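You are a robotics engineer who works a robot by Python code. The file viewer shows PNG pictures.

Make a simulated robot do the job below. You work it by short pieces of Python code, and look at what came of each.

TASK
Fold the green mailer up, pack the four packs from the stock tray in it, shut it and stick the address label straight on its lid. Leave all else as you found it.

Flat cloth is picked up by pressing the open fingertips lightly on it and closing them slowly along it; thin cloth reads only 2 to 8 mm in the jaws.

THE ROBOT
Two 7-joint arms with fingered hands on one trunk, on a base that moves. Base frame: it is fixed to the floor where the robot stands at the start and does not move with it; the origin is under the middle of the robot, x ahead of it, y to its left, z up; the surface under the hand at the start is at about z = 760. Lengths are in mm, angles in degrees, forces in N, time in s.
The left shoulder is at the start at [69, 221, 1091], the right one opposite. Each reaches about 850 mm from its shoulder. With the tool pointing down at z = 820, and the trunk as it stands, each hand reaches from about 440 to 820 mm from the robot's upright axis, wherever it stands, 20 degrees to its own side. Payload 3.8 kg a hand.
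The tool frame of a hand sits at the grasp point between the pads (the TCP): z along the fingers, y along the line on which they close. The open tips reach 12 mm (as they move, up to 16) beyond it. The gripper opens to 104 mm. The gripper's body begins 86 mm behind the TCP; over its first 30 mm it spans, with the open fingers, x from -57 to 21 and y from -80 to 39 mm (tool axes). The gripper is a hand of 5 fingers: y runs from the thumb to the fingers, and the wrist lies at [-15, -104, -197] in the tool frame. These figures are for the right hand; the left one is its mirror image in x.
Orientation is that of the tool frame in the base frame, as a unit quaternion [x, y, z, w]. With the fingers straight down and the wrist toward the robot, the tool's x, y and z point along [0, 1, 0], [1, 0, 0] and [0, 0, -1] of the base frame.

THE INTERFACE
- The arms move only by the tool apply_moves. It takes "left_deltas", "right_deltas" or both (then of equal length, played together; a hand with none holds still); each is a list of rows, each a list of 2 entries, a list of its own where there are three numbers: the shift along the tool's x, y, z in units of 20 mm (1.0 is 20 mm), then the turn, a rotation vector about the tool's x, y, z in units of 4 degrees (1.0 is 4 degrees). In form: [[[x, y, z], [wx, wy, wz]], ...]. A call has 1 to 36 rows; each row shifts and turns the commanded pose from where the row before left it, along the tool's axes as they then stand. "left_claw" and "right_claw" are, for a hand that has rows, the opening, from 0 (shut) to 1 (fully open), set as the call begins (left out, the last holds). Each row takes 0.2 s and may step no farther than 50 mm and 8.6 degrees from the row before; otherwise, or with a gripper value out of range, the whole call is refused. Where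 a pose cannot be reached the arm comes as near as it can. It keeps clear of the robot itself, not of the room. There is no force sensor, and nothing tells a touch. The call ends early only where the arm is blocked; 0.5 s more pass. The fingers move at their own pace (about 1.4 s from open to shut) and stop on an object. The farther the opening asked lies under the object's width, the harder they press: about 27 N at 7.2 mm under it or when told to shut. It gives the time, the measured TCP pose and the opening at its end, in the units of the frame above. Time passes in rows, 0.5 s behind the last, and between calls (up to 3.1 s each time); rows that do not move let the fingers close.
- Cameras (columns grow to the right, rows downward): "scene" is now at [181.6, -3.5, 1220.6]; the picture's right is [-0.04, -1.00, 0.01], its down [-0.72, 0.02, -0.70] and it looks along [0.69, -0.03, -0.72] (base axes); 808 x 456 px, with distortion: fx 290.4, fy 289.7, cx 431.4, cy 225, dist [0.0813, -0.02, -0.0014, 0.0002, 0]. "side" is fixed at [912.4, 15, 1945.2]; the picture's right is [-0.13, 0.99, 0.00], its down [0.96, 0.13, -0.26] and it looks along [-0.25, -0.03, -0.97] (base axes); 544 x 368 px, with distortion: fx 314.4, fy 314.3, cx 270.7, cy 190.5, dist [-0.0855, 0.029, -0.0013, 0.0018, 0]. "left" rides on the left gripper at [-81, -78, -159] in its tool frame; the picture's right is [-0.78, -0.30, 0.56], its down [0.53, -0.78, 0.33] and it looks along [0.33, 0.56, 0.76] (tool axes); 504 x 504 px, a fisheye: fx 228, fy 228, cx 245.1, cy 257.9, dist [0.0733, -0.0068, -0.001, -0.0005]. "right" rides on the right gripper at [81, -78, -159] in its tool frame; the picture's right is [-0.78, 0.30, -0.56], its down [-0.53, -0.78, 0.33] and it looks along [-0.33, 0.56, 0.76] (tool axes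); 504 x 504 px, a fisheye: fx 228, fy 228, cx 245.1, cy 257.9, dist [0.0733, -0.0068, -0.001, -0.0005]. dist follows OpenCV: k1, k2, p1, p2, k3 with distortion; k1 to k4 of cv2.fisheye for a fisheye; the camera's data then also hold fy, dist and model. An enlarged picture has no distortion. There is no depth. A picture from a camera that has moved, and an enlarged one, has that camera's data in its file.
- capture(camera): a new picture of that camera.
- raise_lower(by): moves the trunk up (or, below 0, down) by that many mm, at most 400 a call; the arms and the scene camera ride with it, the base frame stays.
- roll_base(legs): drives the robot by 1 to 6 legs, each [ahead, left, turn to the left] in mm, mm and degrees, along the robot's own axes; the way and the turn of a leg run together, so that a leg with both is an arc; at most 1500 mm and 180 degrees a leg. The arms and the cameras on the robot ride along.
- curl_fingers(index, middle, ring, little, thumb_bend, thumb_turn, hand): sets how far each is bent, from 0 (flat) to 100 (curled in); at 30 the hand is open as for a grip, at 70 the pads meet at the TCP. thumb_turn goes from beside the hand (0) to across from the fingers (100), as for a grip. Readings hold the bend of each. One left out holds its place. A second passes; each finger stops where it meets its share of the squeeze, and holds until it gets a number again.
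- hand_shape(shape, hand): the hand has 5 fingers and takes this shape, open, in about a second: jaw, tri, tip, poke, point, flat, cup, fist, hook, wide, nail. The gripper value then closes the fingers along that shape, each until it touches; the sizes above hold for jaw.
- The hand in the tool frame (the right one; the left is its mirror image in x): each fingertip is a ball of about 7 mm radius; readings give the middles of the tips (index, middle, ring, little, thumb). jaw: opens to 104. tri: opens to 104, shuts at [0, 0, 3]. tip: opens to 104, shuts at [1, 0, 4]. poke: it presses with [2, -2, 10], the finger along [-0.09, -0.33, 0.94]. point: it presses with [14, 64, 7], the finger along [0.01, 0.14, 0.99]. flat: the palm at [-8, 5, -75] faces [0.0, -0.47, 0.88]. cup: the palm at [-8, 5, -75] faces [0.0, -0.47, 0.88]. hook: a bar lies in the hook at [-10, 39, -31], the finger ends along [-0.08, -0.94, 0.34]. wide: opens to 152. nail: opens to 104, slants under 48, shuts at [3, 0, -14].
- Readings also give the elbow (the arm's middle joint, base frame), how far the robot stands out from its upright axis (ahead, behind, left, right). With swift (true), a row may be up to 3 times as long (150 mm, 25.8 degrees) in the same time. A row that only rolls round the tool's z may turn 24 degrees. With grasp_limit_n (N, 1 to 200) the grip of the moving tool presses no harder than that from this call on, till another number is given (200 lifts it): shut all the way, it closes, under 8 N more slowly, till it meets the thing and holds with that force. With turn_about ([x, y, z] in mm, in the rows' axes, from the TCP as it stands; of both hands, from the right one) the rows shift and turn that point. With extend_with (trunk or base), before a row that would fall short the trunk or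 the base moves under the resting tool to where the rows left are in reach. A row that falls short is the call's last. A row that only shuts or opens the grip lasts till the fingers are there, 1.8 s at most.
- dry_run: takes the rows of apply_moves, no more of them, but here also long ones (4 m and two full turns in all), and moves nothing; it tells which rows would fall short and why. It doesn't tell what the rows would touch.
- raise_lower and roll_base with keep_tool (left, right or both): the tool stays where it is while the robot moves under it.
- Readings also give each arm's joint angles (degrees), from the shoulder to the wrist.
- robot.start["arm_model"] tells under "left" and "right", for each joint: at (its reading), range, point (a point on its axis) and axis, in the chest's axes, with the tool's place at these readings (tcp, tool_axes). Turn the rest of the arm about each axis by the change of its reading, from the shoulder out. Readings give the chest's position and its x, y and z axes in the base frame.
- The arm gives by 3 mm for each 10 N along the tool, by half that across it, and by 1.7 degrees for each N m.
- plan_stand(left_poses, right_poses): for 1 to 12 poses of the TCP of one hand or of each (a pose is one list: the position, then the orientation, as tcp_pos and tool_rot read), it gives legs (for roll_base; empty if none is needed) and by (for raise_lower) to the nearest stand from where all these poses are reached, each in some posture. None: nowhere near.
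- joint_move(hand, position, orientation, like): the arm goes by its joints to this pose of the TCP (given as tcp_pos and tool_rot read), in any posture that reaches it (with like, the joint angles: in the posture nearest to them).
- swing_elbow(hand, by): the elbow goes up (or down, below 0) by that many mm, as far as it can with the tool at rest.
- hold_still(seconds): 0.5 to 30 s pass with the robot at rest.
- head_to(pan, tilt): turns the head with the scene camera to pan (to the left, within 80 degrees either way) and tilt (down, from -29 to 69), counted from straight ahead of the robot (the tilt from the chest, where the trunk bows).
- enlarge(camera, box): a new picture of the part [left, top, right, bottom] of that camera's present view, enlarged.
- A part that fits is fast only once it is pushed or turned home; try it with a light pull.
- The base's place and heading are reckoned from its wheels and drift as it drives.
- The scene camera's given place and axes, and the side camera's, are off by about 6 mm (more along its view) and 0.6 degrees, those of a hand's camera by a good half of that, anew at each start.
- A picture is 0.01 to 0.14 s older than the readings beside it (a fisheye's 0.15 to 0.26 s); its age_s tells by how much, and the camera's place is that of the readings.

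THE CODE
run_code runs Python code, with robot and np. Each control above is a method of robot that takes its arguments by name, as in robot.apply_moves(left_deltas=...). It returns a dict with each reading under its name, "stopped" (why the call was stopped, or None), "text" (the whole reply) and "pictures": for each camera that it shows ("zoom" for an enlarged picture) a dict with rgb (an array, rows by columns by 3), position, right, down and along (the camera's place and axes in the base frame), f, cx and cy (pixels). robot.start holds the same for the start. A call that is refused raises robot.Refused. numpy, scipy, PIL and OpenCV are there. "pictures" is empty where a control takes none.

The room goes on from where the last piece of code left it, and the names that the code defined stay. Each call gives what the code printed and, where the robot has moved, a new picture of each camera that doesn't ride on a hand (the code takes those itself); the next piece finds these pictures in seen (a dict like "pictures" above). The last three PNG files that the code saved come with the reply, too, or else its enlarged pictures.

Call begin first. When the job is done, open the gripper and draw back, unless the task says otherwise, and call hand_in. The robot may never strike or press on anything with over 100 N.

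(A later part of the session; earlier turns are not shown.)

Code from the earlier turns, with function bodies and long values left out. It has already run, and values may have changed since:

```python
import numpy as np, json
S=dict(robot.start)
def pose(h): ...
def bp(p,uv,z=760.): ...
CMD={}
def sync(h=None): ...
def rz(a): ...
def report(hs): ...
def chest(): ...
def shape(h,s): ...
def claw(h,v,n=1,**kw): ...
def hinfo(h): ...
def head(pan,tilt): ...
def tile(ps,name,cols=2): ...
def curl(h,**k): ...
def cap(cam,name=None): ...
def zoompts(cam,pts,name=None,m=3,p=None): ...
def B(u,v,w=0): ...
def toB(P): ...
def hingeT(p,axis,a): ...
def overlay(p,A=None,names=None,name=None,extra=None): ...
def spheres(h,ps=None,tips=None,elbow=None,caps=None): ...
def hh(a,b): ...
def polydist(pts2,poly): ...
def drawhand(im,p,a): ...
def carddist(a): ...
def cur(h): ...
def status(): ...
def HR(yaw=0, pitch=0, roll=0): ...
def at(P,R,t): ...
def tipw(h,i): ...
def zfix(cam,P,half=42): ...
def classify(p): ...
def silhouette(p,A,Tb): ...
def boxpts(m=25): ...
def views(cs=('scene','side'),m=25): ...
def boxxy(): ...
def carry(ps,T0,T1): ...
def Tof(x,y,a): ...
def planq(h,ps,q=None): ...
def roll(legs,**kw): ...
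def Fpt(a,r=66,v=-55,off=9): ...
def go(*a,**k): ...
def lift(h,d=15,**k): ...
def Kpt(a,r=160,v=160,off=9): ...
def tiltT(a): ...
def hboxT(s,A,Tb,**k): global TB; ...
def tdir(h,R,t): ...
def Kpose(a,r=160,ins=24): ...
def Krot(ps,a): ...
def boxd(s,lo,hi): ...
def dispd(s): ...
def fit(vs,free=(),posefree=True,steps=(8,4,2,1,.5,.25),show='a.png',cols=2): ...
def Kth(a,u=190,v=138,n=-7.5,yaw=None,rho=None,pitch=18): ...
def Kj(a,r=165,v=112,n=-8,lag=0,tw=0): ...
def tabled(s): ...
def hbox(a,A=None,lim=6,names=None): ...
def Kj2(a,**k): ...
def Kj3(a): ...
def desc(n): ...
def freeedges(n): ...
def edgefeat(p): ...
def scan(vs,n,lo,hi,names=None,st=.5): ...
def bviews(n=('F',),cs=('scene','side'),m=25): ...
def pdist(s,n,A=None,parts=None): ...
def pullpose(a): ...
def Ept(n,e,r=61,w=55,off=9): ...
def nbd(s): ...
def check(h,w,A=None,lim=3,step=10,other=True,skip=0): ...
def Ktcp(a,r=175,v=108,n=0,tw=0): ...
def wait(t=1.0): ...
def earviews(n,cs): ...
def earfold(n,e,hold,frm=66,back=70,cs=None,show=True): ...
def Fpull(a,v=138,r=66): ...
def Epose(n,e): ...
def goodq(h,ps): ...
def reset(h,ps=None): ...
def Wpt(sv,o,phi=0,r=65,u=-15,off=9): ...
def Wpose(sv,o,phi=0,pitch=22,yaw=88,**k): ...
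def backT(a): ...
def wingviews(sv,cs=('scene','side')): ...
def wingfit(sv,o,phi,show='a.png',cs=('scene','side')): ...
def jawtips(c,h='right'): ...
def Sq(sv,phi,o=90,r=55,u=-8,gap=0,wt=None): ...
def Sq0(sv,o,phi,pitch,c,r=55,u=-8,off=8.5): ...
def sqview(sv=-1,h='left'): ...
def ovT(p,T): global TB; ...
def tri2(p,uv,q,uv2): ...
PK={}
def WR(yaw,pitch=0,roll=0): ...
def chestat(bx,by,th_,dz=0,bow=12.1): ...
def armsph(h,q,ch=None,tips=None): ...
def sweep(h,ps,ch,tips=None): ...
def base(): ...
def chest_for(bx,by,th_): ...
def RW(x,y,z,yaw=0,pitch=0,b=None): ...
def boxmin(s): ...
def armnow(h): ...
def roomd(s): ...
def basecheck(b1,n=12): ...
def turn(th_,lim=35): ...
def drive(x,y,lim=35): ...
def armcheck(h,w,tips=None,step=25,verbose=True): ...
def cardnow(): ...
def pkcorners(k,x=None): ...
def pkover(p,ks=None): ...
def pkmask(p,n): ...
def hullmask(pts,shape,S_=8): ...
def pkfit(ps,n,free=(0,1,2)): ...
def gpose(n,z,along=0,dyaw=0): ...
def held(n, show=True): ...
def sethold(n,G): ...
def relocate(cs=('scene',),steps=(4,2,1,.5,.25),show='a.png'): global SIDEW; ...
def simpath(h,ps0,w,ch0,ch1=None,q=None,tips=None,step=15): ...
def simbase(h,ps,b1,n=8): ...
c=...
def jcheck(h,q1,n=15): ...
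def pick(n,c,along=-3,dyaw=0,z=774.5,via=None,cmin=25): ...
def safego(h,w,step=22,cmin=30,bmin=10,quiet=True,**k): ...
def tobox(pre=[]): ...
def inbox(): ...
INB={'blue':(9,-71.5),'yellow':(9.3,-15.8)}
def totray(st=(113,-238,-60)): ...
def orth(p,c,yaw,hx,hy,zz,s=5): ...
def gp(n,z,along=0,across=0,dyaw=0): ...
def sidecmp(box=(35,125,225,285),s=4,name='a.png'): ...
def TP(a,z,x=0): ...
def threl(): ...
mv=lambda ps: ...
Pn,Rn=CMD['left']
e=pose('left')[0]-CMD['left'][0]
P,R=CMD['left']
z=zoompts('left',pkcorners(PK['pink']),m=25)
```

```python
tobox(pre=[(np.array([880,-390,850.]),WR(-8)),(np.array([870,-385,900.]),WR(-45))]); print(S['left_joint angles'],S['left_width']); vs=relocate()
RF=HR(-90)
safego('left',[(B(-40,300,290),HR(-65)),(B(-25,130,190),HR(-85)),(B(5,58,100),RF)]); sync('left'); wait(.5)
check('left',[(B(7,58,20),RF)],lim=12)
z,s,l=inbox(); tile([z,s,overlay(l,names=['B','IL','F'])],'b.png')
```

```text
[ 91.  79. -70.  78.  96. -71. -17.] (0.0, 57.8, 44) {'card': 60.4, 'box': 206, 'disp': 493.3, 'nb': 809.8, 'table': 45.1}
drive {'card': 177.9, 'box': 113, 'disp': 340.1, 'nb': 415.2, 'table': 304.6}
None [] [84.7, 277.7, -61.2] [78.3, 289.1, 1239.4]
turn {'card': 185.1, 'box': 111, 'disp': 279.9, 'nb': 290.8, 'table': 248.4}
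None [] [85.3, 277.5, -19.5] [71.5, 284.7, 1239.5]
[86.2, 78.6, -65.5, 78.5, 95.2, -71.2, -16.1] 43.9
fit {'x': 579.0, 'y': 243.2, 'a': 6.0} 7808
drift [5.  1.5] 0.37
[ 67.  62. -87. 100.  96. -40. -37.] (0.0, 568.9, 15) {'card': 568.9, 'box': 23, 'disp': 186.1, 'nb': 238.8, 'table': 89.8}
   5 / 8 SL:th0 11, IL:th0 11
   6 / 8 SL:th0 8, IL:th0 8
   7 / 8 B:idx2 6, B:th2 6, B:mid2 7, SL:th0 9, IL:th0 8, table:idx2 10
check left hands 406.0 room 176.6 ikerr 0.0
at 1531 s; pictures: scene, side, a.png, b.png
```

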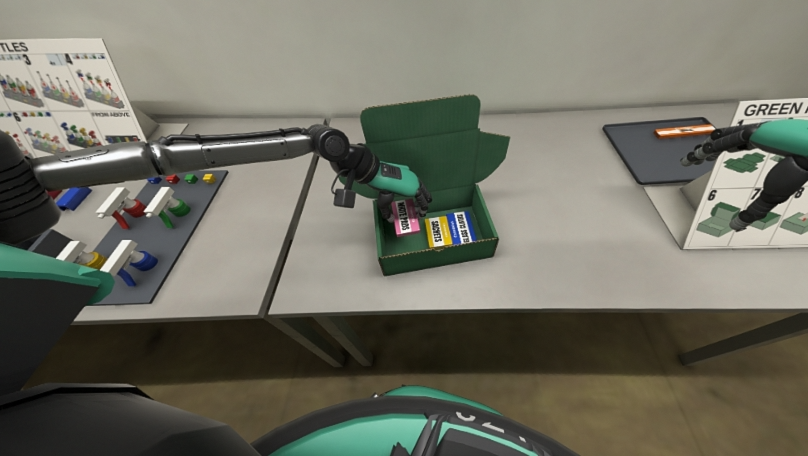

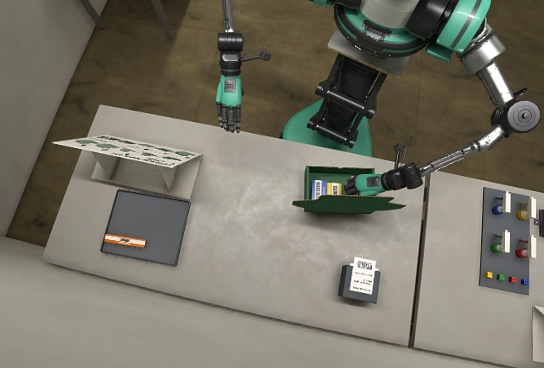

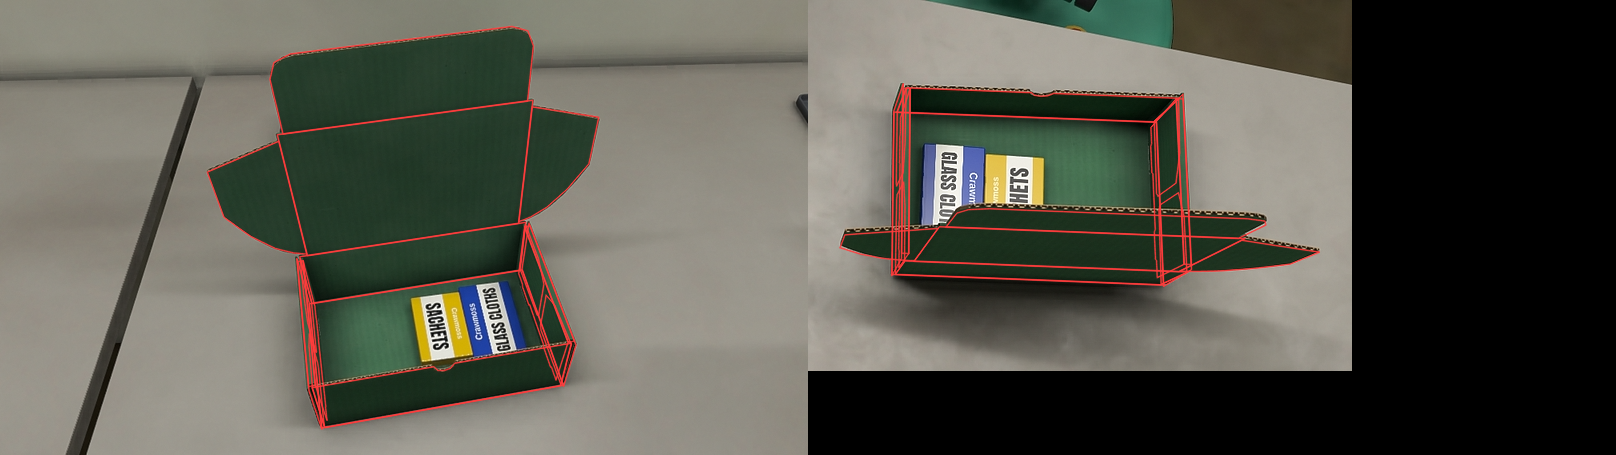

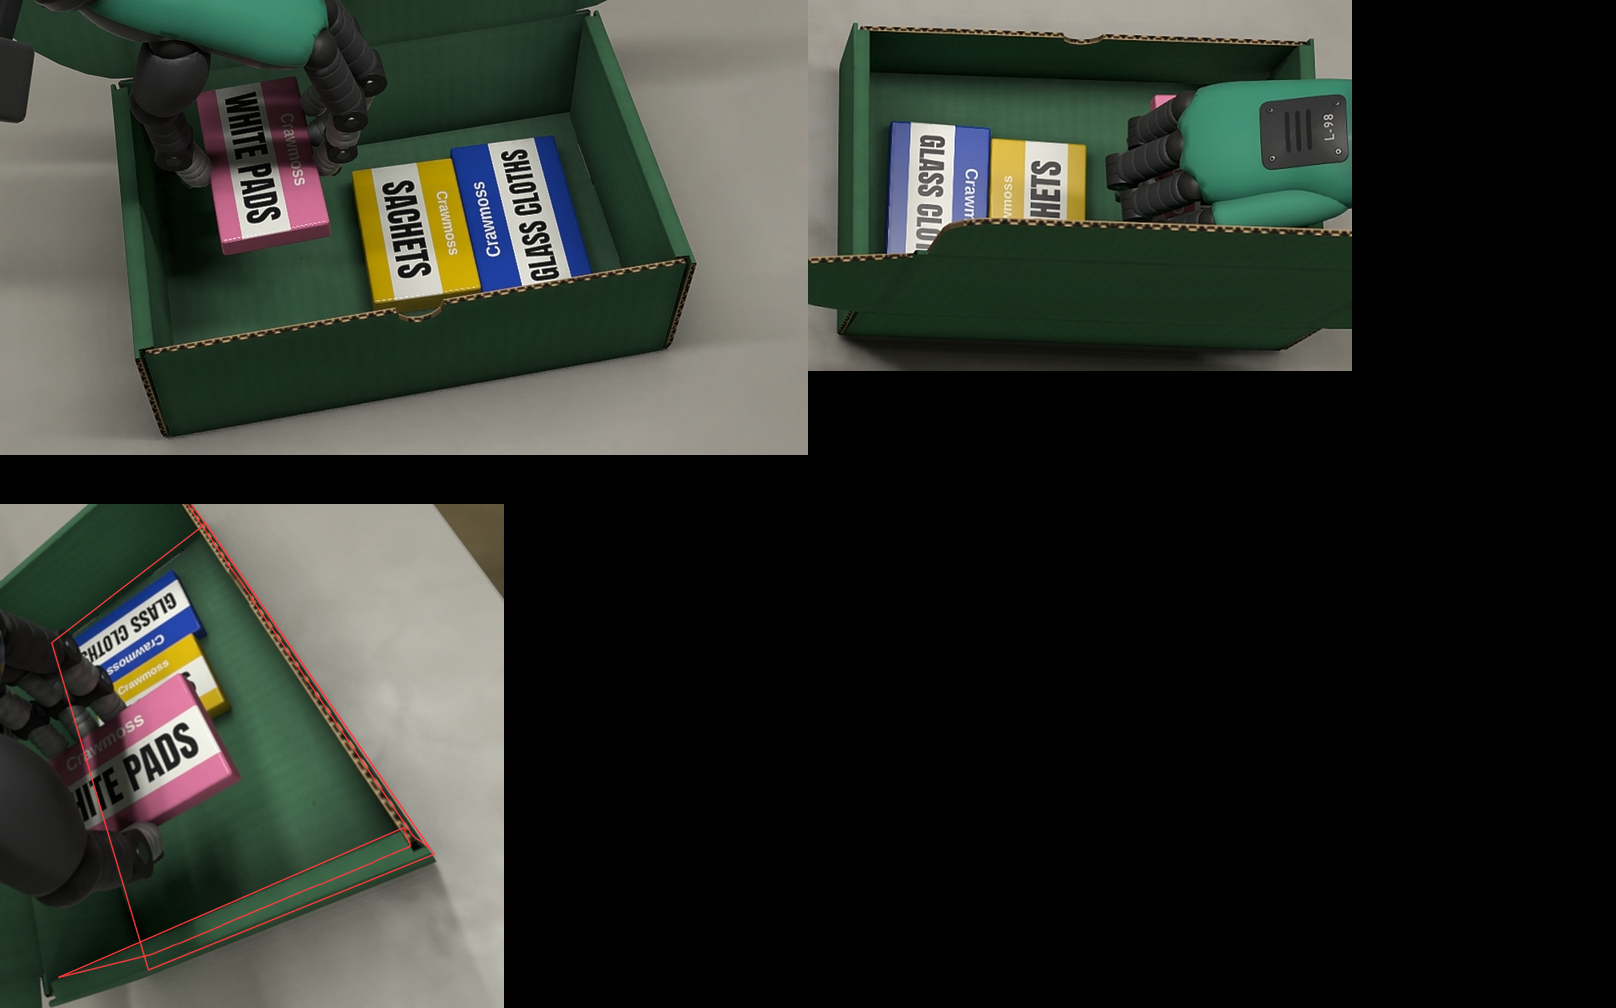

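```python
go(left=[(B(7,58,50),RF),(B(7,58,24),RF)],step=10); e=pose('left')[0]-CMD['left'][0]
go(left=(B(7,58,14.5)-e,RF),step=3)
claw('left',.54,n=3); wait(.5); hinfo('left')
go(left=[(B(7,57,35)-e,RF),(B(0,55,115),RF),(B(-25,130,190),HR(-85))],step=15); wait(.5)
vs=views(); fit(vs,[],steps=(2,1,.5,.25),show=None)
z,s,l=inbox(); tile([z,s,l],'a.png')
```

```text
left at [581.2 299.  785.1] err [ 1.3  -2.66  0.1 ] aerr 0.2 w 43.6 q [61.6, 56.7, -89.7, 91.1, 98.8, -33.2, -45.1]
left at [580.5 303.2 776.1] err [ 1.9  -1.13  0.7 ] aerr 0.5 w 43.6 q [60.2, 56.5, -89.5, 90.2, 99.4, -32.3, -46.6]
left jaw w 56.4 bend [48.0, 48.0, 48.0, 48.0, 48.0, 100.0] tips [[-6.1, 35.7, 4.1], [11.6, 35.6, 3.7], [27.9, 35.8, 0.6], [42.2, 38.5, -11.9], [0.2, -36.8, 3.6]]
left at [541.3 367.4 951.4] err [ 0.75 -2.52  0.4 ] aerr 0.3 w 56.5 q [73.0, 83.3, -83.1, 120.2, 99.0, -46.1, -30.4]
fit {'x': 578.8, 'y': 243.5, 'a': 6.0} 20312
at 1541 s; pictures: scene, side, a.png
```

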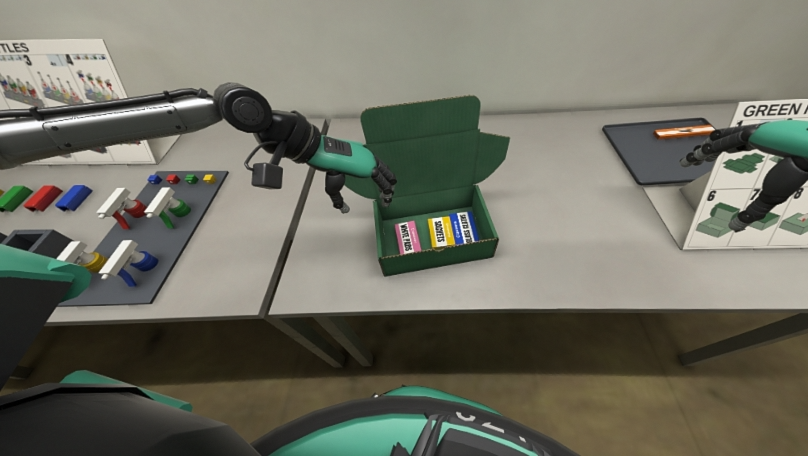

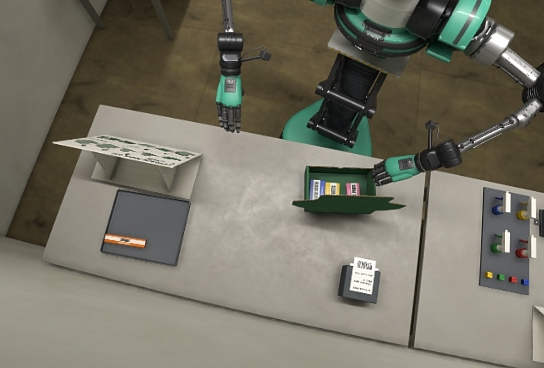

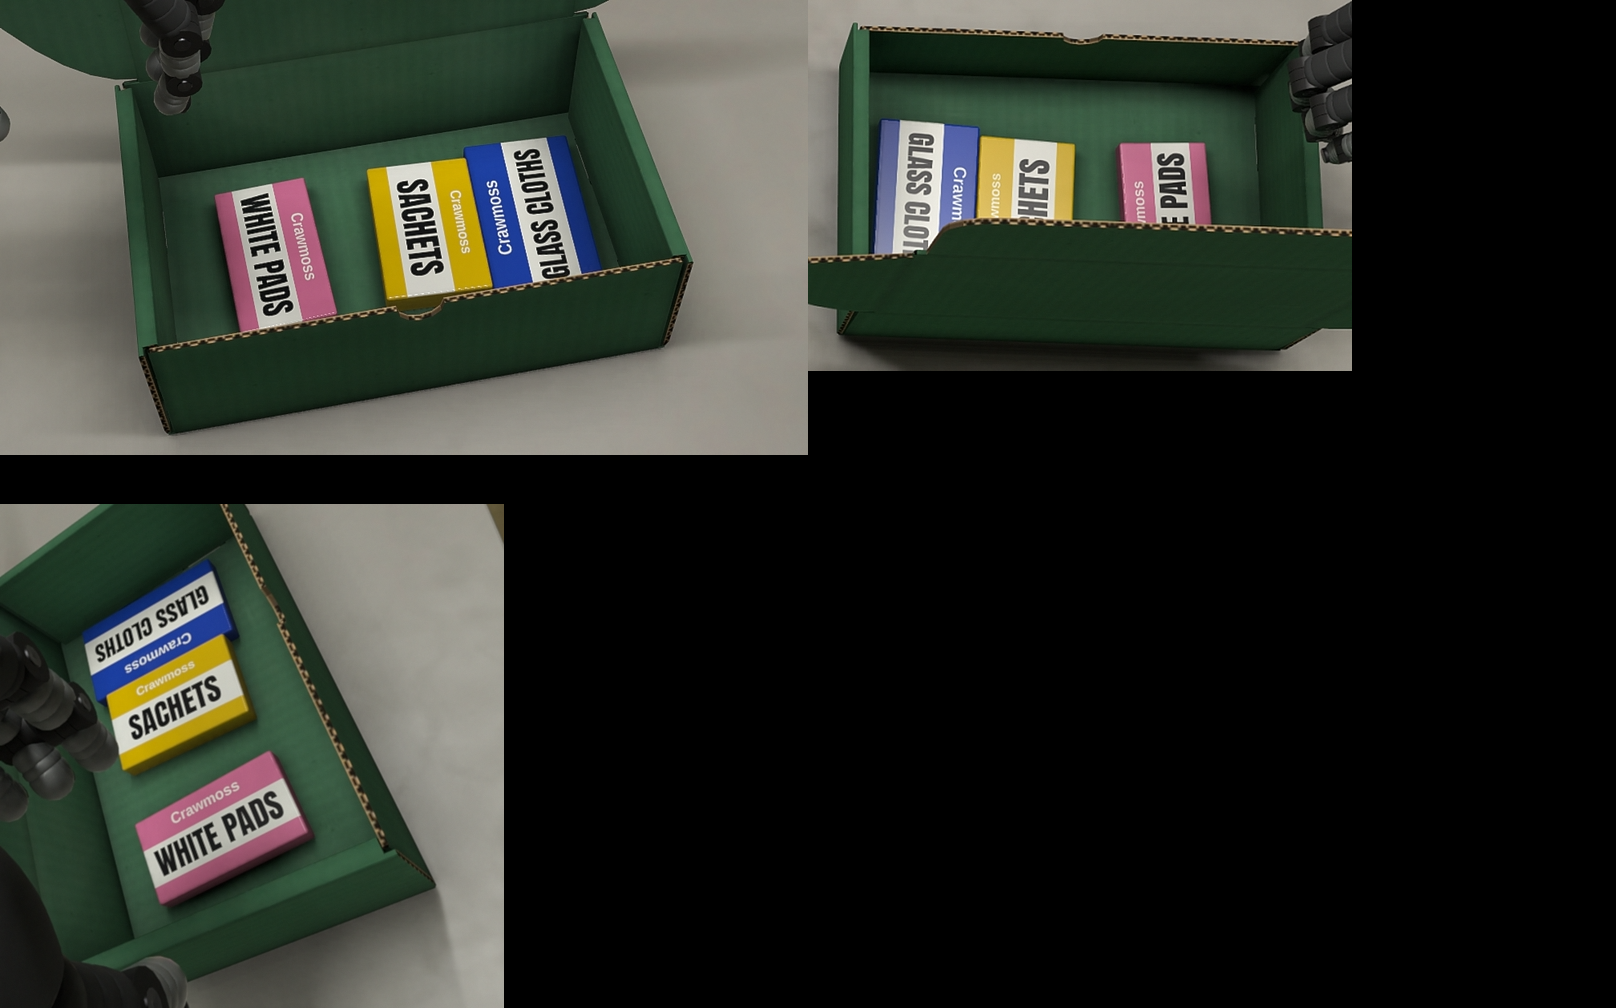

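```python
for uv in[(464,147),(567,136)]: print('blue',toB(bp(z,uv,776)).round(1))
for uv in[(73,120),(171,126)]: print('blue side',toB(bp(s,uv,776)).round(1))
safego('left',[(B(-90,220,260),HR(-70))])
c=basecheck([70,240,0]); print(c)
roll([[float(x) for x in (rz(-base()[2])@np.array([70-base()[0],240-base()[1],0]))[:2]]+[0]]); turn(0); head(0,52)
vs=relocate(); report(['left','right'])
```

```text
blue [ 57.6 -52.3  15. ]
blue [  53.7 -110.    15. ]
blue side [ -44.6 -104.3   15. ]
blue side [-43.2 -47.4  15. ]
[ 78. 115. -80. 142. 105. -47. -24.] (0.0, 650.5, 2) {'card': 655.8, 'box': 67, 'disp': 262.4, 'nb': 285.1, 'table': 191.1}
Traceback (most recent call last):
  File "code187", line 3, in <module>
    safego('left',[(B(-90,220,260),HR(-70))])
    ~~~~~~^^^^^^^^^^^^^^^^^^^^^^^^^^^^^^^^^^^
  File "code166", line 3, in safego
    assert r[1]<1 and r[3]>4 and c['card']>cmin and c['box']>bmin
           ^^^^^^^^^^^^^^^^^^^^^^^^^^^^^^^^^^^^^^^^^^^^^^^^^^^^^^
AssertionError
at 1541 s; pictures: none, as the robot has not moved
```

```python
safego('left',[(B(-35,220,230),HR(-70))])
drive(60,240); turn(0); head(0,52)
vs=relocate(); report(['left','right'])
```

```text
[ 75. 105. -82. 130. 103. -45. -27.] (0.0, 653.6, 14) {'card': 664.1, 'box': 58, 'disp': 254.6, 'nb': 267.0, 'table': 189.4}
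drive {'card': 180.2, 'box': 72, 'disp': 283.7, 'nb': 268.6, 'table': 218.3}
None [] [55.6, 240.6, -19.7] [48.3, 244.7, 1227.9]
turn {'card': 178.3, 'box': 95, 'disp': 300.6, 'nb': 189.2, 'table': 219.1}
None [] [60.0, 240.5, 0.5] [48.4, 243.4, 1227.1]
fit {'x': 578.8, 'y': 243.8, 'a': 5.9} 10617
drift [0.  0.2] -0.12
left at [409.7 559.  990.1] err [ 0.3 -1.3 -0.7] aerr 0.2 w 56.5 q [73.0, 105.2, -78.7, 130.1, 104.0, -45.4, -26.2]
right at [ 544.1  -31.  1029.2] err [-0.1 -1.8 -0.5] aerr 0.2 w 92.7 q [42.7, 83.7, -40.0, 120.7, 75.6, -45.4, 13.4]
at 1546 s; pictures: scene, side, a.png
```

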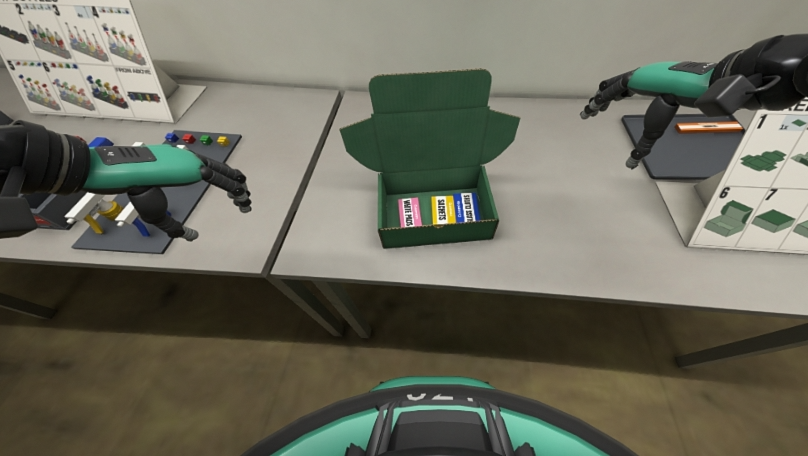

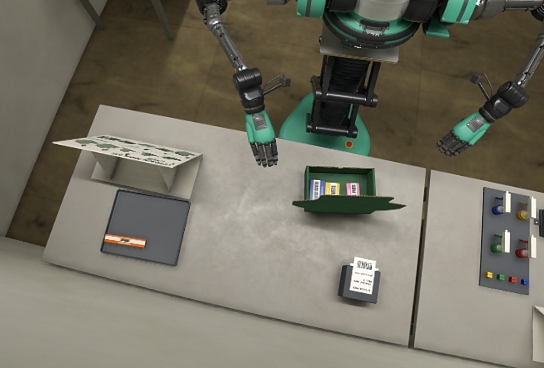

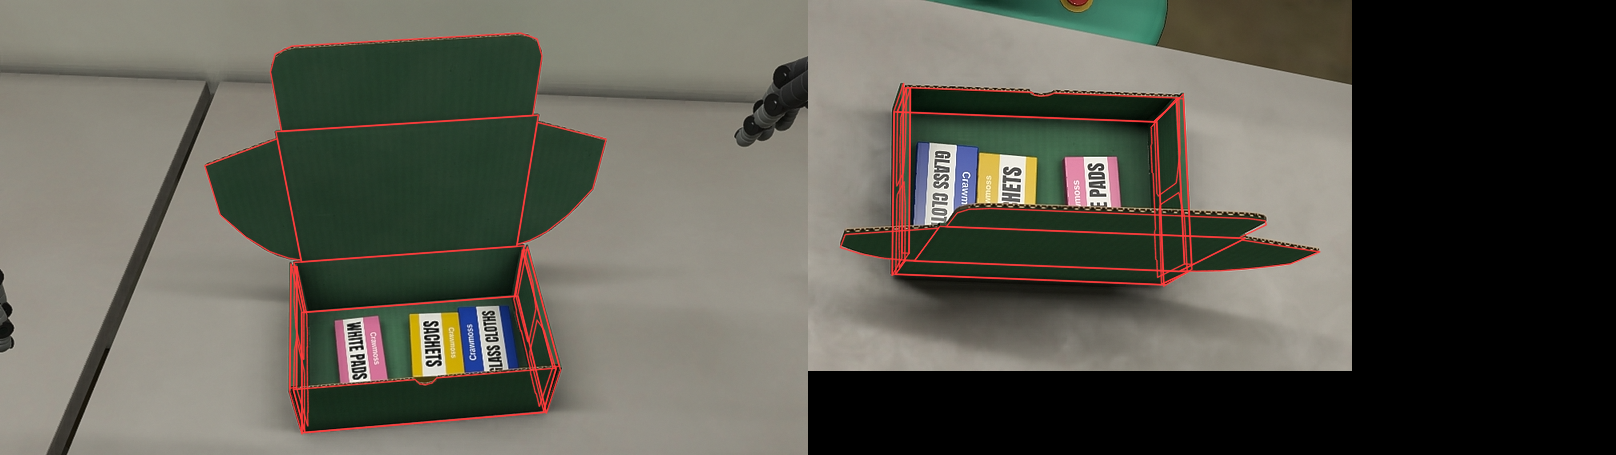

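```python
claw('left',.36,n=2); claw('right',.03,n=6); sync()
RF=HR(-90); RG=HR(90,-10)
wl=[(B(-25,160,170),HR(-85)),(B(-15,123,115),RF)]
wr=[(B(-60,-190,200),HR(60,0)),(B(-10,-75,135),HR(88,-8))]
safego('left',wl); safego('right',wr); sync()
check('left',[(B(-15,123,50),RF)],lim=6); go(left=(B(-15,123,50),RF),step=12)
claw('left',0,n=5,grasp_limit_n=12); wait(1); hinfo('left')
vs=views(); fit(vs,[],steps=(2,1,.5,.25),show='a.png'); RG=HR(90,-10)
check('right',[(B(2,-70,90),RG),(B(2,-70,26),RG)],lim=8); hinfo('right')
```

```text
[ 70.  46. -81.  86. 104. -56. -56.] (0.0, 634.5, 15) {'card': 634.5, 'box': 29, 'disp': 213.4, 'nb': 203.1, 'table': 104.3}
[ 62.  29. -60.  76.  84. -78. -56.] (0.0, 267.9, 25) {'card': 272.7, 'box': 38, 'disp': 225.3, 'nb': 529.4, 'table': 122.9}
check left hands 99.3 room 207.0 ikerr 0.0
left at [551.3 364.5 810.8] err [ 0.06 -0.07 -0.2 ] aerr 0.4 w 37.0 q [63.9, 42.1, -82.0, 79.1, 103.6, -51.6, -62.2]
left jaw w 4.1 bend [70.0, 70.0, 70.0, 71.0, 66.0, 100.0] tips [[-5.6, 6.9, 3.7], [11.5, 6.5, 3.7], [27.0, 6.6, -0.5], [43.0, 3.6, -12.1], [-0.2, -12.6, 3.4]]
fit {'x': 586.2, 'y': 248.2, 'a': 9.8} 16023
check right hands 96.7 room 182.6 ikerr 0.0
right jaw w 2.0 bend [69.0, 69.0, 68.0, 68.0, 69.0, 100.0] tips [[5.1, 7.4, 3.7], [-11.2, 8.5, 4.8], [-27.8, 10.7, -0.4], [-42.9, 10.9, -11.9], [0.3, -10.2, 3.3]]
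at 1563 s; pictures: scene, side, a.png
```

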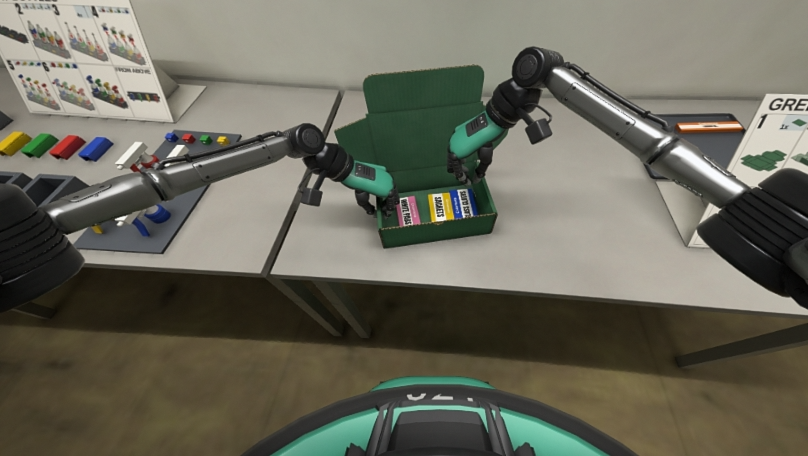

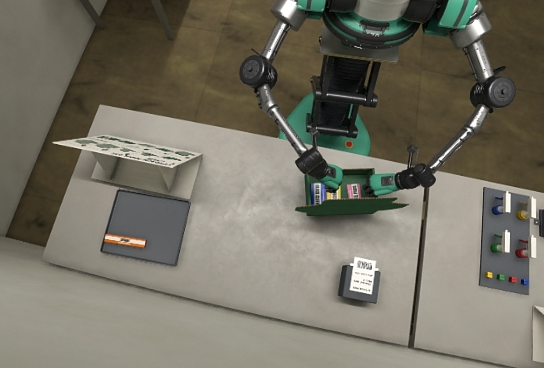

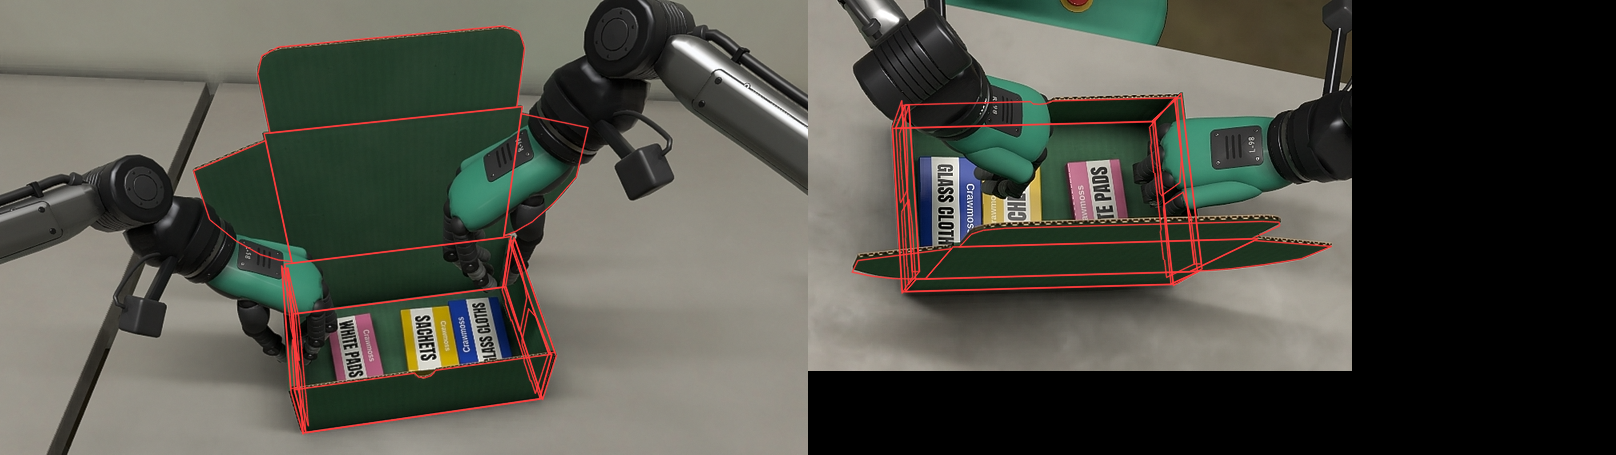

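```python
go(right=[(B(2,-70,90),RG),(B(2,-70,36),RG)],step=10); e=pose('right')[0]-CMD['right'][0]
for w_ in(29,26,24):
    go(right=(B(2,-70,w_)-e,RG),step=2,quiet=True); print(w_,toB(pose('right')[0]).round(1))
    if toB(pose('right')[0])[2]-w_>2.2: break
go(right=(B(2,-47,w_)-e,RG),step=2.5); print(toB(pose('right')[0]).round(1))
go(right=[(B(2,-47,45),RG),(B(-10,-70,135),HR(88,-8))],step=12); wait(.5)
vs=views(); fit(vs,[],steps=(2,1,.5,.25),show=None)
z,s,l=inbox(); tile([z,s,l,zoompts('right',[B(u,v,3) for u in(-80,80) for v in(-126,126)],m=0)],'a.png')
```

```text
right at [599.8 180.4 800.2] err [-0.28  0.8   3.2 ] aerr 0.4 w 2.0 q [60.1, 15.5, -63.1, 51.0, 81.5, -72.8, -74.9]
29 [  0.9 -71.   26.6]
26 [  3.1 -68.7  26.3]
24 [  3.1 -68.2  26.5]
right at [595.2 202.5 784.5] err [-1.26  1.03  2.7 ] aerr 0.4 w 3.2 q [59.3, 11.9, -63.4, 48.0, 80.0, -70.9, -74.8]
[  1.1 -46.6  23.5]
right at [586.7 176.3 897.2] err [-1.55 -1.27  1.2 ] aerr 0.5 w 4.5 q [63.2, 24.8, -59.7, 70.6, 84.0, -79.8, -61.6]
fit {'x': 586.8, 'y': 248.5, 'a': 9.8} 15141
at 1575 s; pictures: scene, side, a.png
```

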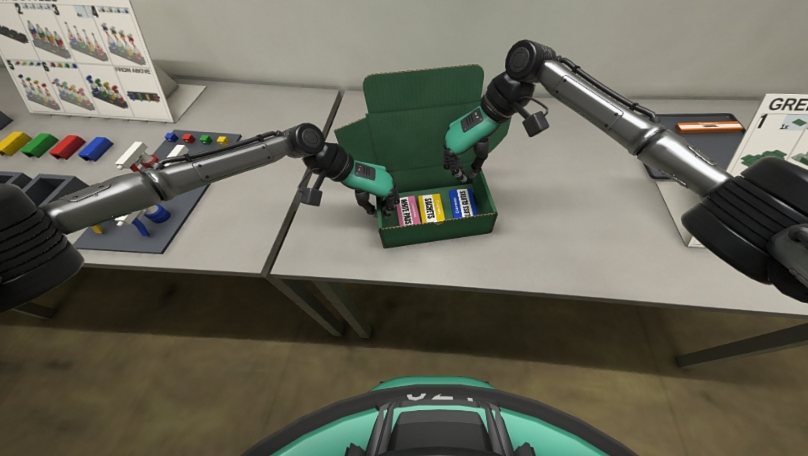

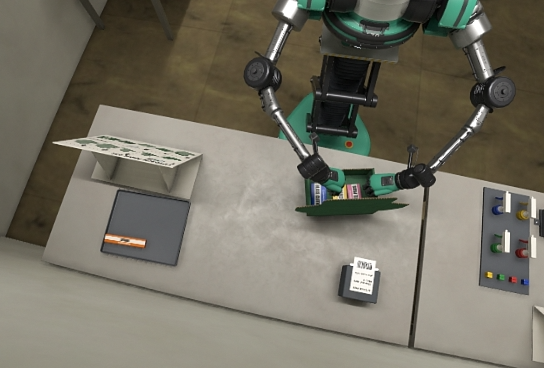

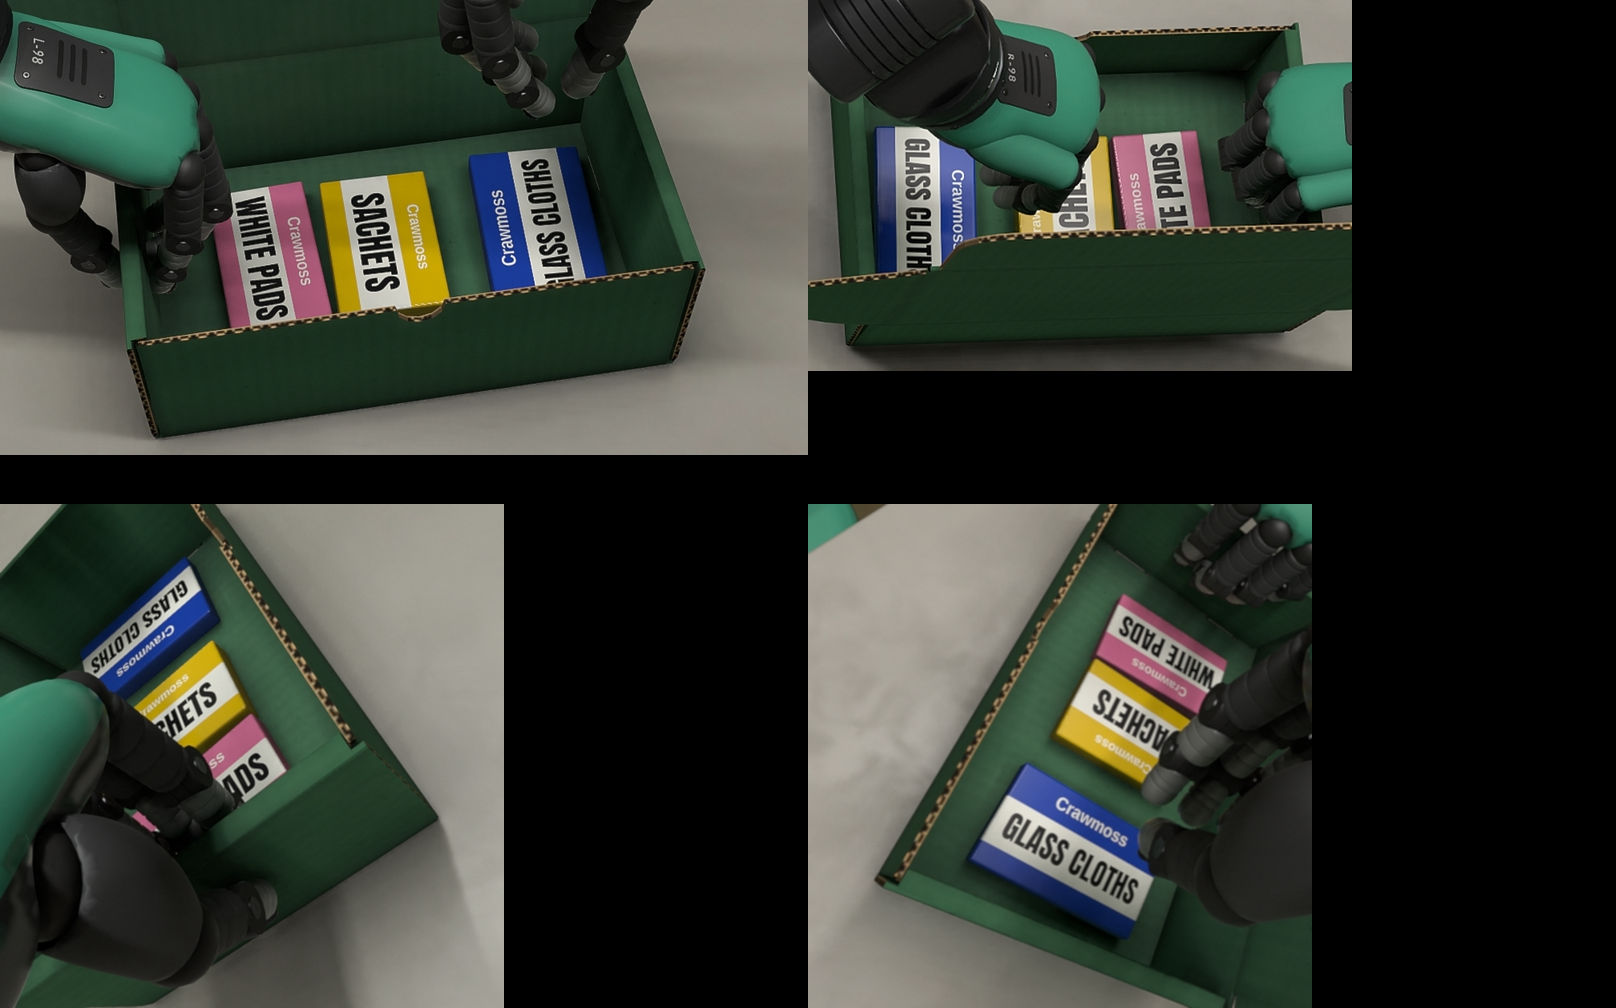

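```python
def packs(p,names=('blue','yellow','pink')):
    for n in names:
        k=PK[n]; k.update(c=B(INB[n][0],INB[n][1],3+k['H']),yaw=boxxy()[2]+(INB[n][2] if len(INB[n])>2 else 0)); pkfit(p,n); r=toB(k['c']); INB[n]=(r[0],r[1],k['yaw']-boxxy()[2]); print('  ',n,np.round(INB[n],1),np.round([toB(x)[:2] for x in pkcorners(k)[:4]]).tolist())
INB.update(blue=(7,-78,-3),yellow=(7,3),pink=(6,59,2))
shape('right','tip'); claw('right',1,n=3); curl('right',index=100); wait(2); hinfo('right')
tR=np.array(S['right_fingertips'][4],float)
rz_=zoompts('right',[B(u,v,3) for u in(-80,80) for v in(-126,126)],m=0); packs(rz_,('blue',))
RT=HR(90,-4,-6)
def TT(u,v,w=11.5,R=None): return at(B(u,v,w),RT if R is None else R,tR)
print(toB(TT(-54,-60)[0]+RT@np.array([-15,-104,-197])))
check('right',[TT(-45,-70,110),TT(-55,-60,60),TT(-55,-60),TT(-40,-55),TT(-55,-70),TT(-52,-106),TT(-25,-106)],lim=4)
tile([pkover(rz_,[PK['blue']])],'a.png',1)
```

```text
right fingers w 39.4 bend [88.0, 93.0, 95.0, 96.0, 34.0, 99.0] tips [[3.2, -18.0, -32.9], [-9.6, -3.3, -47.7], [-24.0, -7.0, -55.2], [-35.5, -9.1, -61.7], [0.0, -60.5, 0.8]]
blue [607.4 174.8   7. ] shift [0.5 2.  0.2] err 0.042
   blue [  7.8 -76.1  -2.8] [[59.0, -50.0], [56.0, -107.0], [-43.0, -102.0], [-40.0, -45.0]]
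[-60.02 -89.6  212.32]
   14 / 31 F:idx0 4
   15 / 31 F:idx0 2, F:th1 4, F:th0 4
   16 / 31 F:th0 -2, F:idx0 0, F:th1 2
   17 / 31 F:th0 -4, F:idx0 -1, F:th1 1
   18 / 31 B:th2 0, F:th0 -6, F:palm -4, F:idx0 -3
   19 / 31 B:th2 0, F:th0 1, F:palm 1
   20 / 31 B:th2 0
   21 / 31 B:th2 0, F:palm 3, F:th0 3
   22 / 31 B:th2 0, F:th0 -1, F:palm -1, F:idx0 2
   23 / 31 B:th2 0, F:th0 -6, F:palm -4, F:idx0 -3
   24 / 31 B:th2 0, F:th0 -5, F:palm -3, F:idx0 -2
   25 / 31 B:th2 0, F:th0 -5, F:idx0 -1, F:palm -0
   26 / 31 B:th2 0, F:th0 -4, F:palm -2, F:idx0 1
   27 / 31 B:th2 0, F:th0 -3, F:palm -2, F:idx0 0
   28 / 31 B:th2 0
check right hands 38.8 room 211.8 ikerr 0.0
at 1580 s; pictures: scene, side, a.png
```

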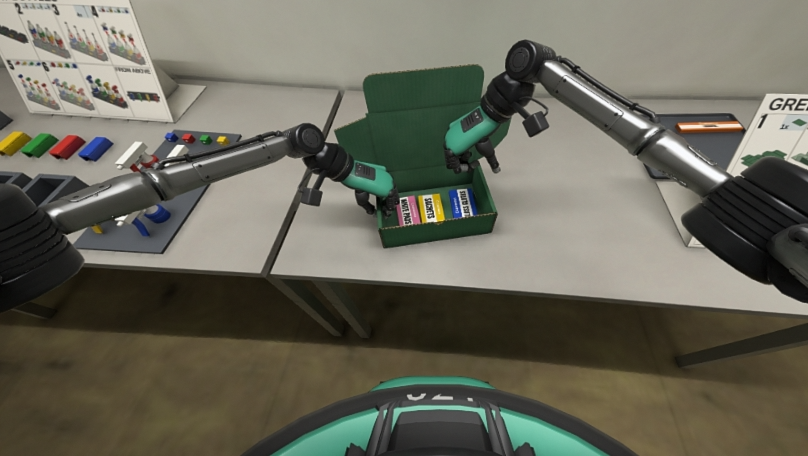

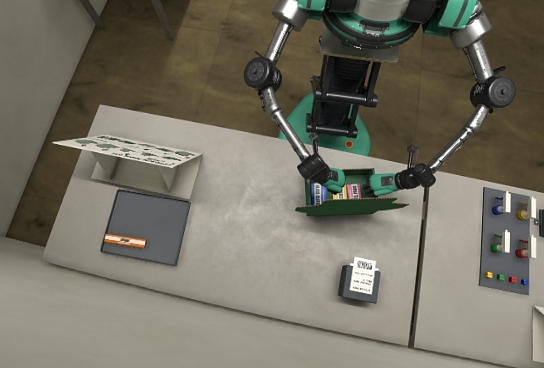

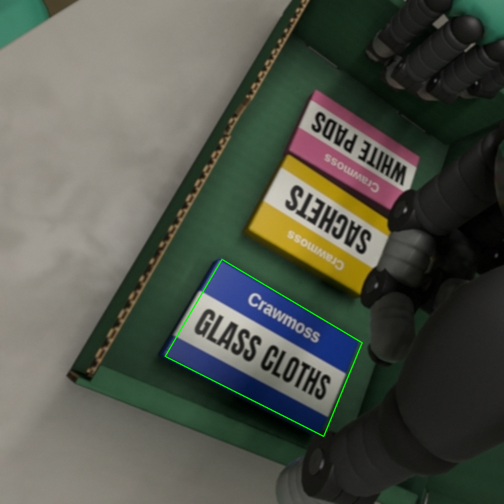

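```python
RT=HR(90,-4,11)
w=[TT(-45,-70,110),TT(-54,-58,60),TT(-54,-58,20)]
check('right',w+[TT(-54,-58,12.5),TT(-39,-53,12.5),TT(-54,-70,12.5),TT(-52,-106,12.5),TT(-25,-106,12.5)],lim=3)
r=simpath('right',CMD['right'],w+[TT(-52,-106),TT(20,-106)],chest()); print(np.round(r[0]),r[1:])
sync('right'); go(right=w,step=10); e=pose('right')[0]-CMD['right'][0]; mv=lambda ps:(ps[0]-e,ps[1])
go(right=[mv(TT(-54,-58,12.5)),mv(TT(-39,-54,12.5))],step=3); print(toB(tipw('right',4)))
go(right=[mv(TT(-50,-56,13)),mv(TT(-50,-56,45))],step=8); wait(.5)
z,s,l=inbox(); r_=zoompts('right',[B(u,v,3) for u in(-80,80) for v in(-126,0)],m=0); tile([z,s,l,r_],'a.png')
```

```text
18 / 31 B:th2 2
check right hands 32.4 room 188.8 ikerr 0.1
[ 67.  -4. -61.  11.  89. -75. -92.] (17.1, 322.6, 9)
right at [530.4 241.8 777.3] err [-2.08  0.18 -0.34] aerr 0.2 w 65.9 q [55.8, 10.6, -63.6, 50.5, 86.0, -75.8, -69.1]
right at [547.  248.4 771.7] err [-1.66  0.48  1.22] aerr 0.2 w 65.9 q [58.5, 4.5, -62.9, 38.5, 86.3, -75.9, -74.6]
[-39.41 -53.62  13.51]
right at [536.4 244.7 802.8] err [-1.76  0.62 -0.18] aerr 0.2 w 65.9 q [57.3, 11.1, -62.2, 53.1, 85.5, -78.1, -66.5]
at 1588 s; pictures: scene, side, a.png
```

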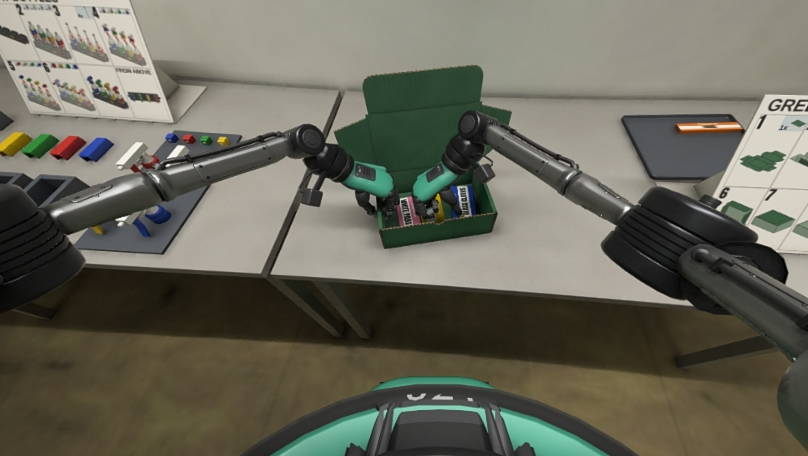

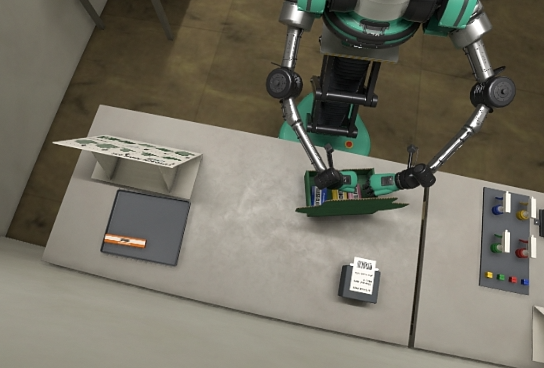

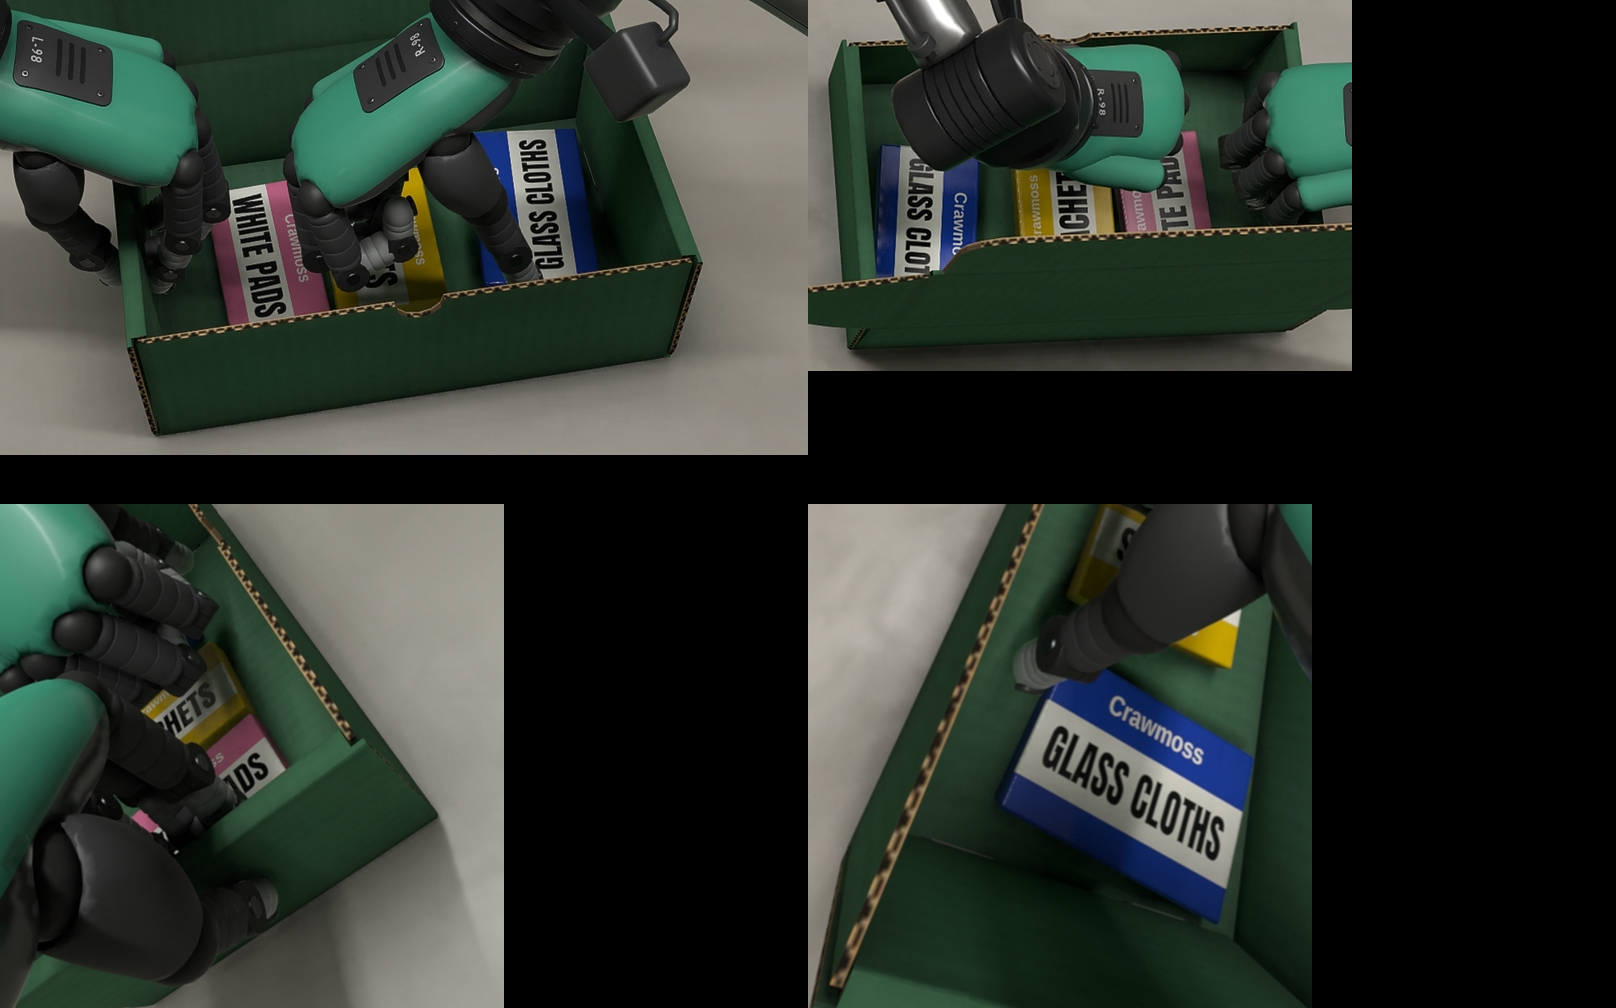

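```python
vs=views(); fit(vs,[],steps=(1,.5,.25),show=None)
INB['blue']=(20,-74,-7); packs(r_,('blue',))
print(toB(bp(s,(73,145),776)),toB(bp(z,(576,128),776)))
for R_,pts_ in[(HR(90,-4,11),[(-45,-106),(-25,-106),(-25,-90)]),(HR(90,-4,0),[(-40,-106),(-25,-106),(-25,-90)]),(HR(90,-4,-8),[(-20,-106),(25,-100),(25,-86)])]:
    w=[TT(u,v,12.5,R_) for u,v in pts_]; r=simpath('right',CMD['right'],w,chest()); print(np.round(r[0]),r[1:],[hbox(spheres('right',x),lim=3) for x in w])
```

```text
fit {'x': 586.8, 'y': 248.5, 'a': 10.0} 9249
blue [620.3 175.1   3.5] shift [ 1.  -4.   0.5] err 0.061
   blue [ 20.3 -78.1  -6.5] [[73.0, -55.0], [66.0, -112.0], [-32.0, -101.0], [-26.0, -44.0]]
[ -35.35 -100.66   15.  ] [  63.69 -112.56   15.  ]
[ 61.   3. -61.  29.  87. -78. -82.] (0.0, 352.1, 26) ['B:th2 1', 'B:th2 1', 'B:th2 1']
[ 54.  15. -61.  55.  83. -69. -75.] (0.0, 329.7, 36) ['B:th2 1', 'B:th2 1', 'B:th2 1']
[ 57.   9. -60.  44.  82. -63. -84.] (0.0, 326.9, 32) ['B:th2 1', 'B:th2 1', 'B:th2 1']
at 1588 s; pictures: 1817_zoom.png, 1819_zoom.png
```

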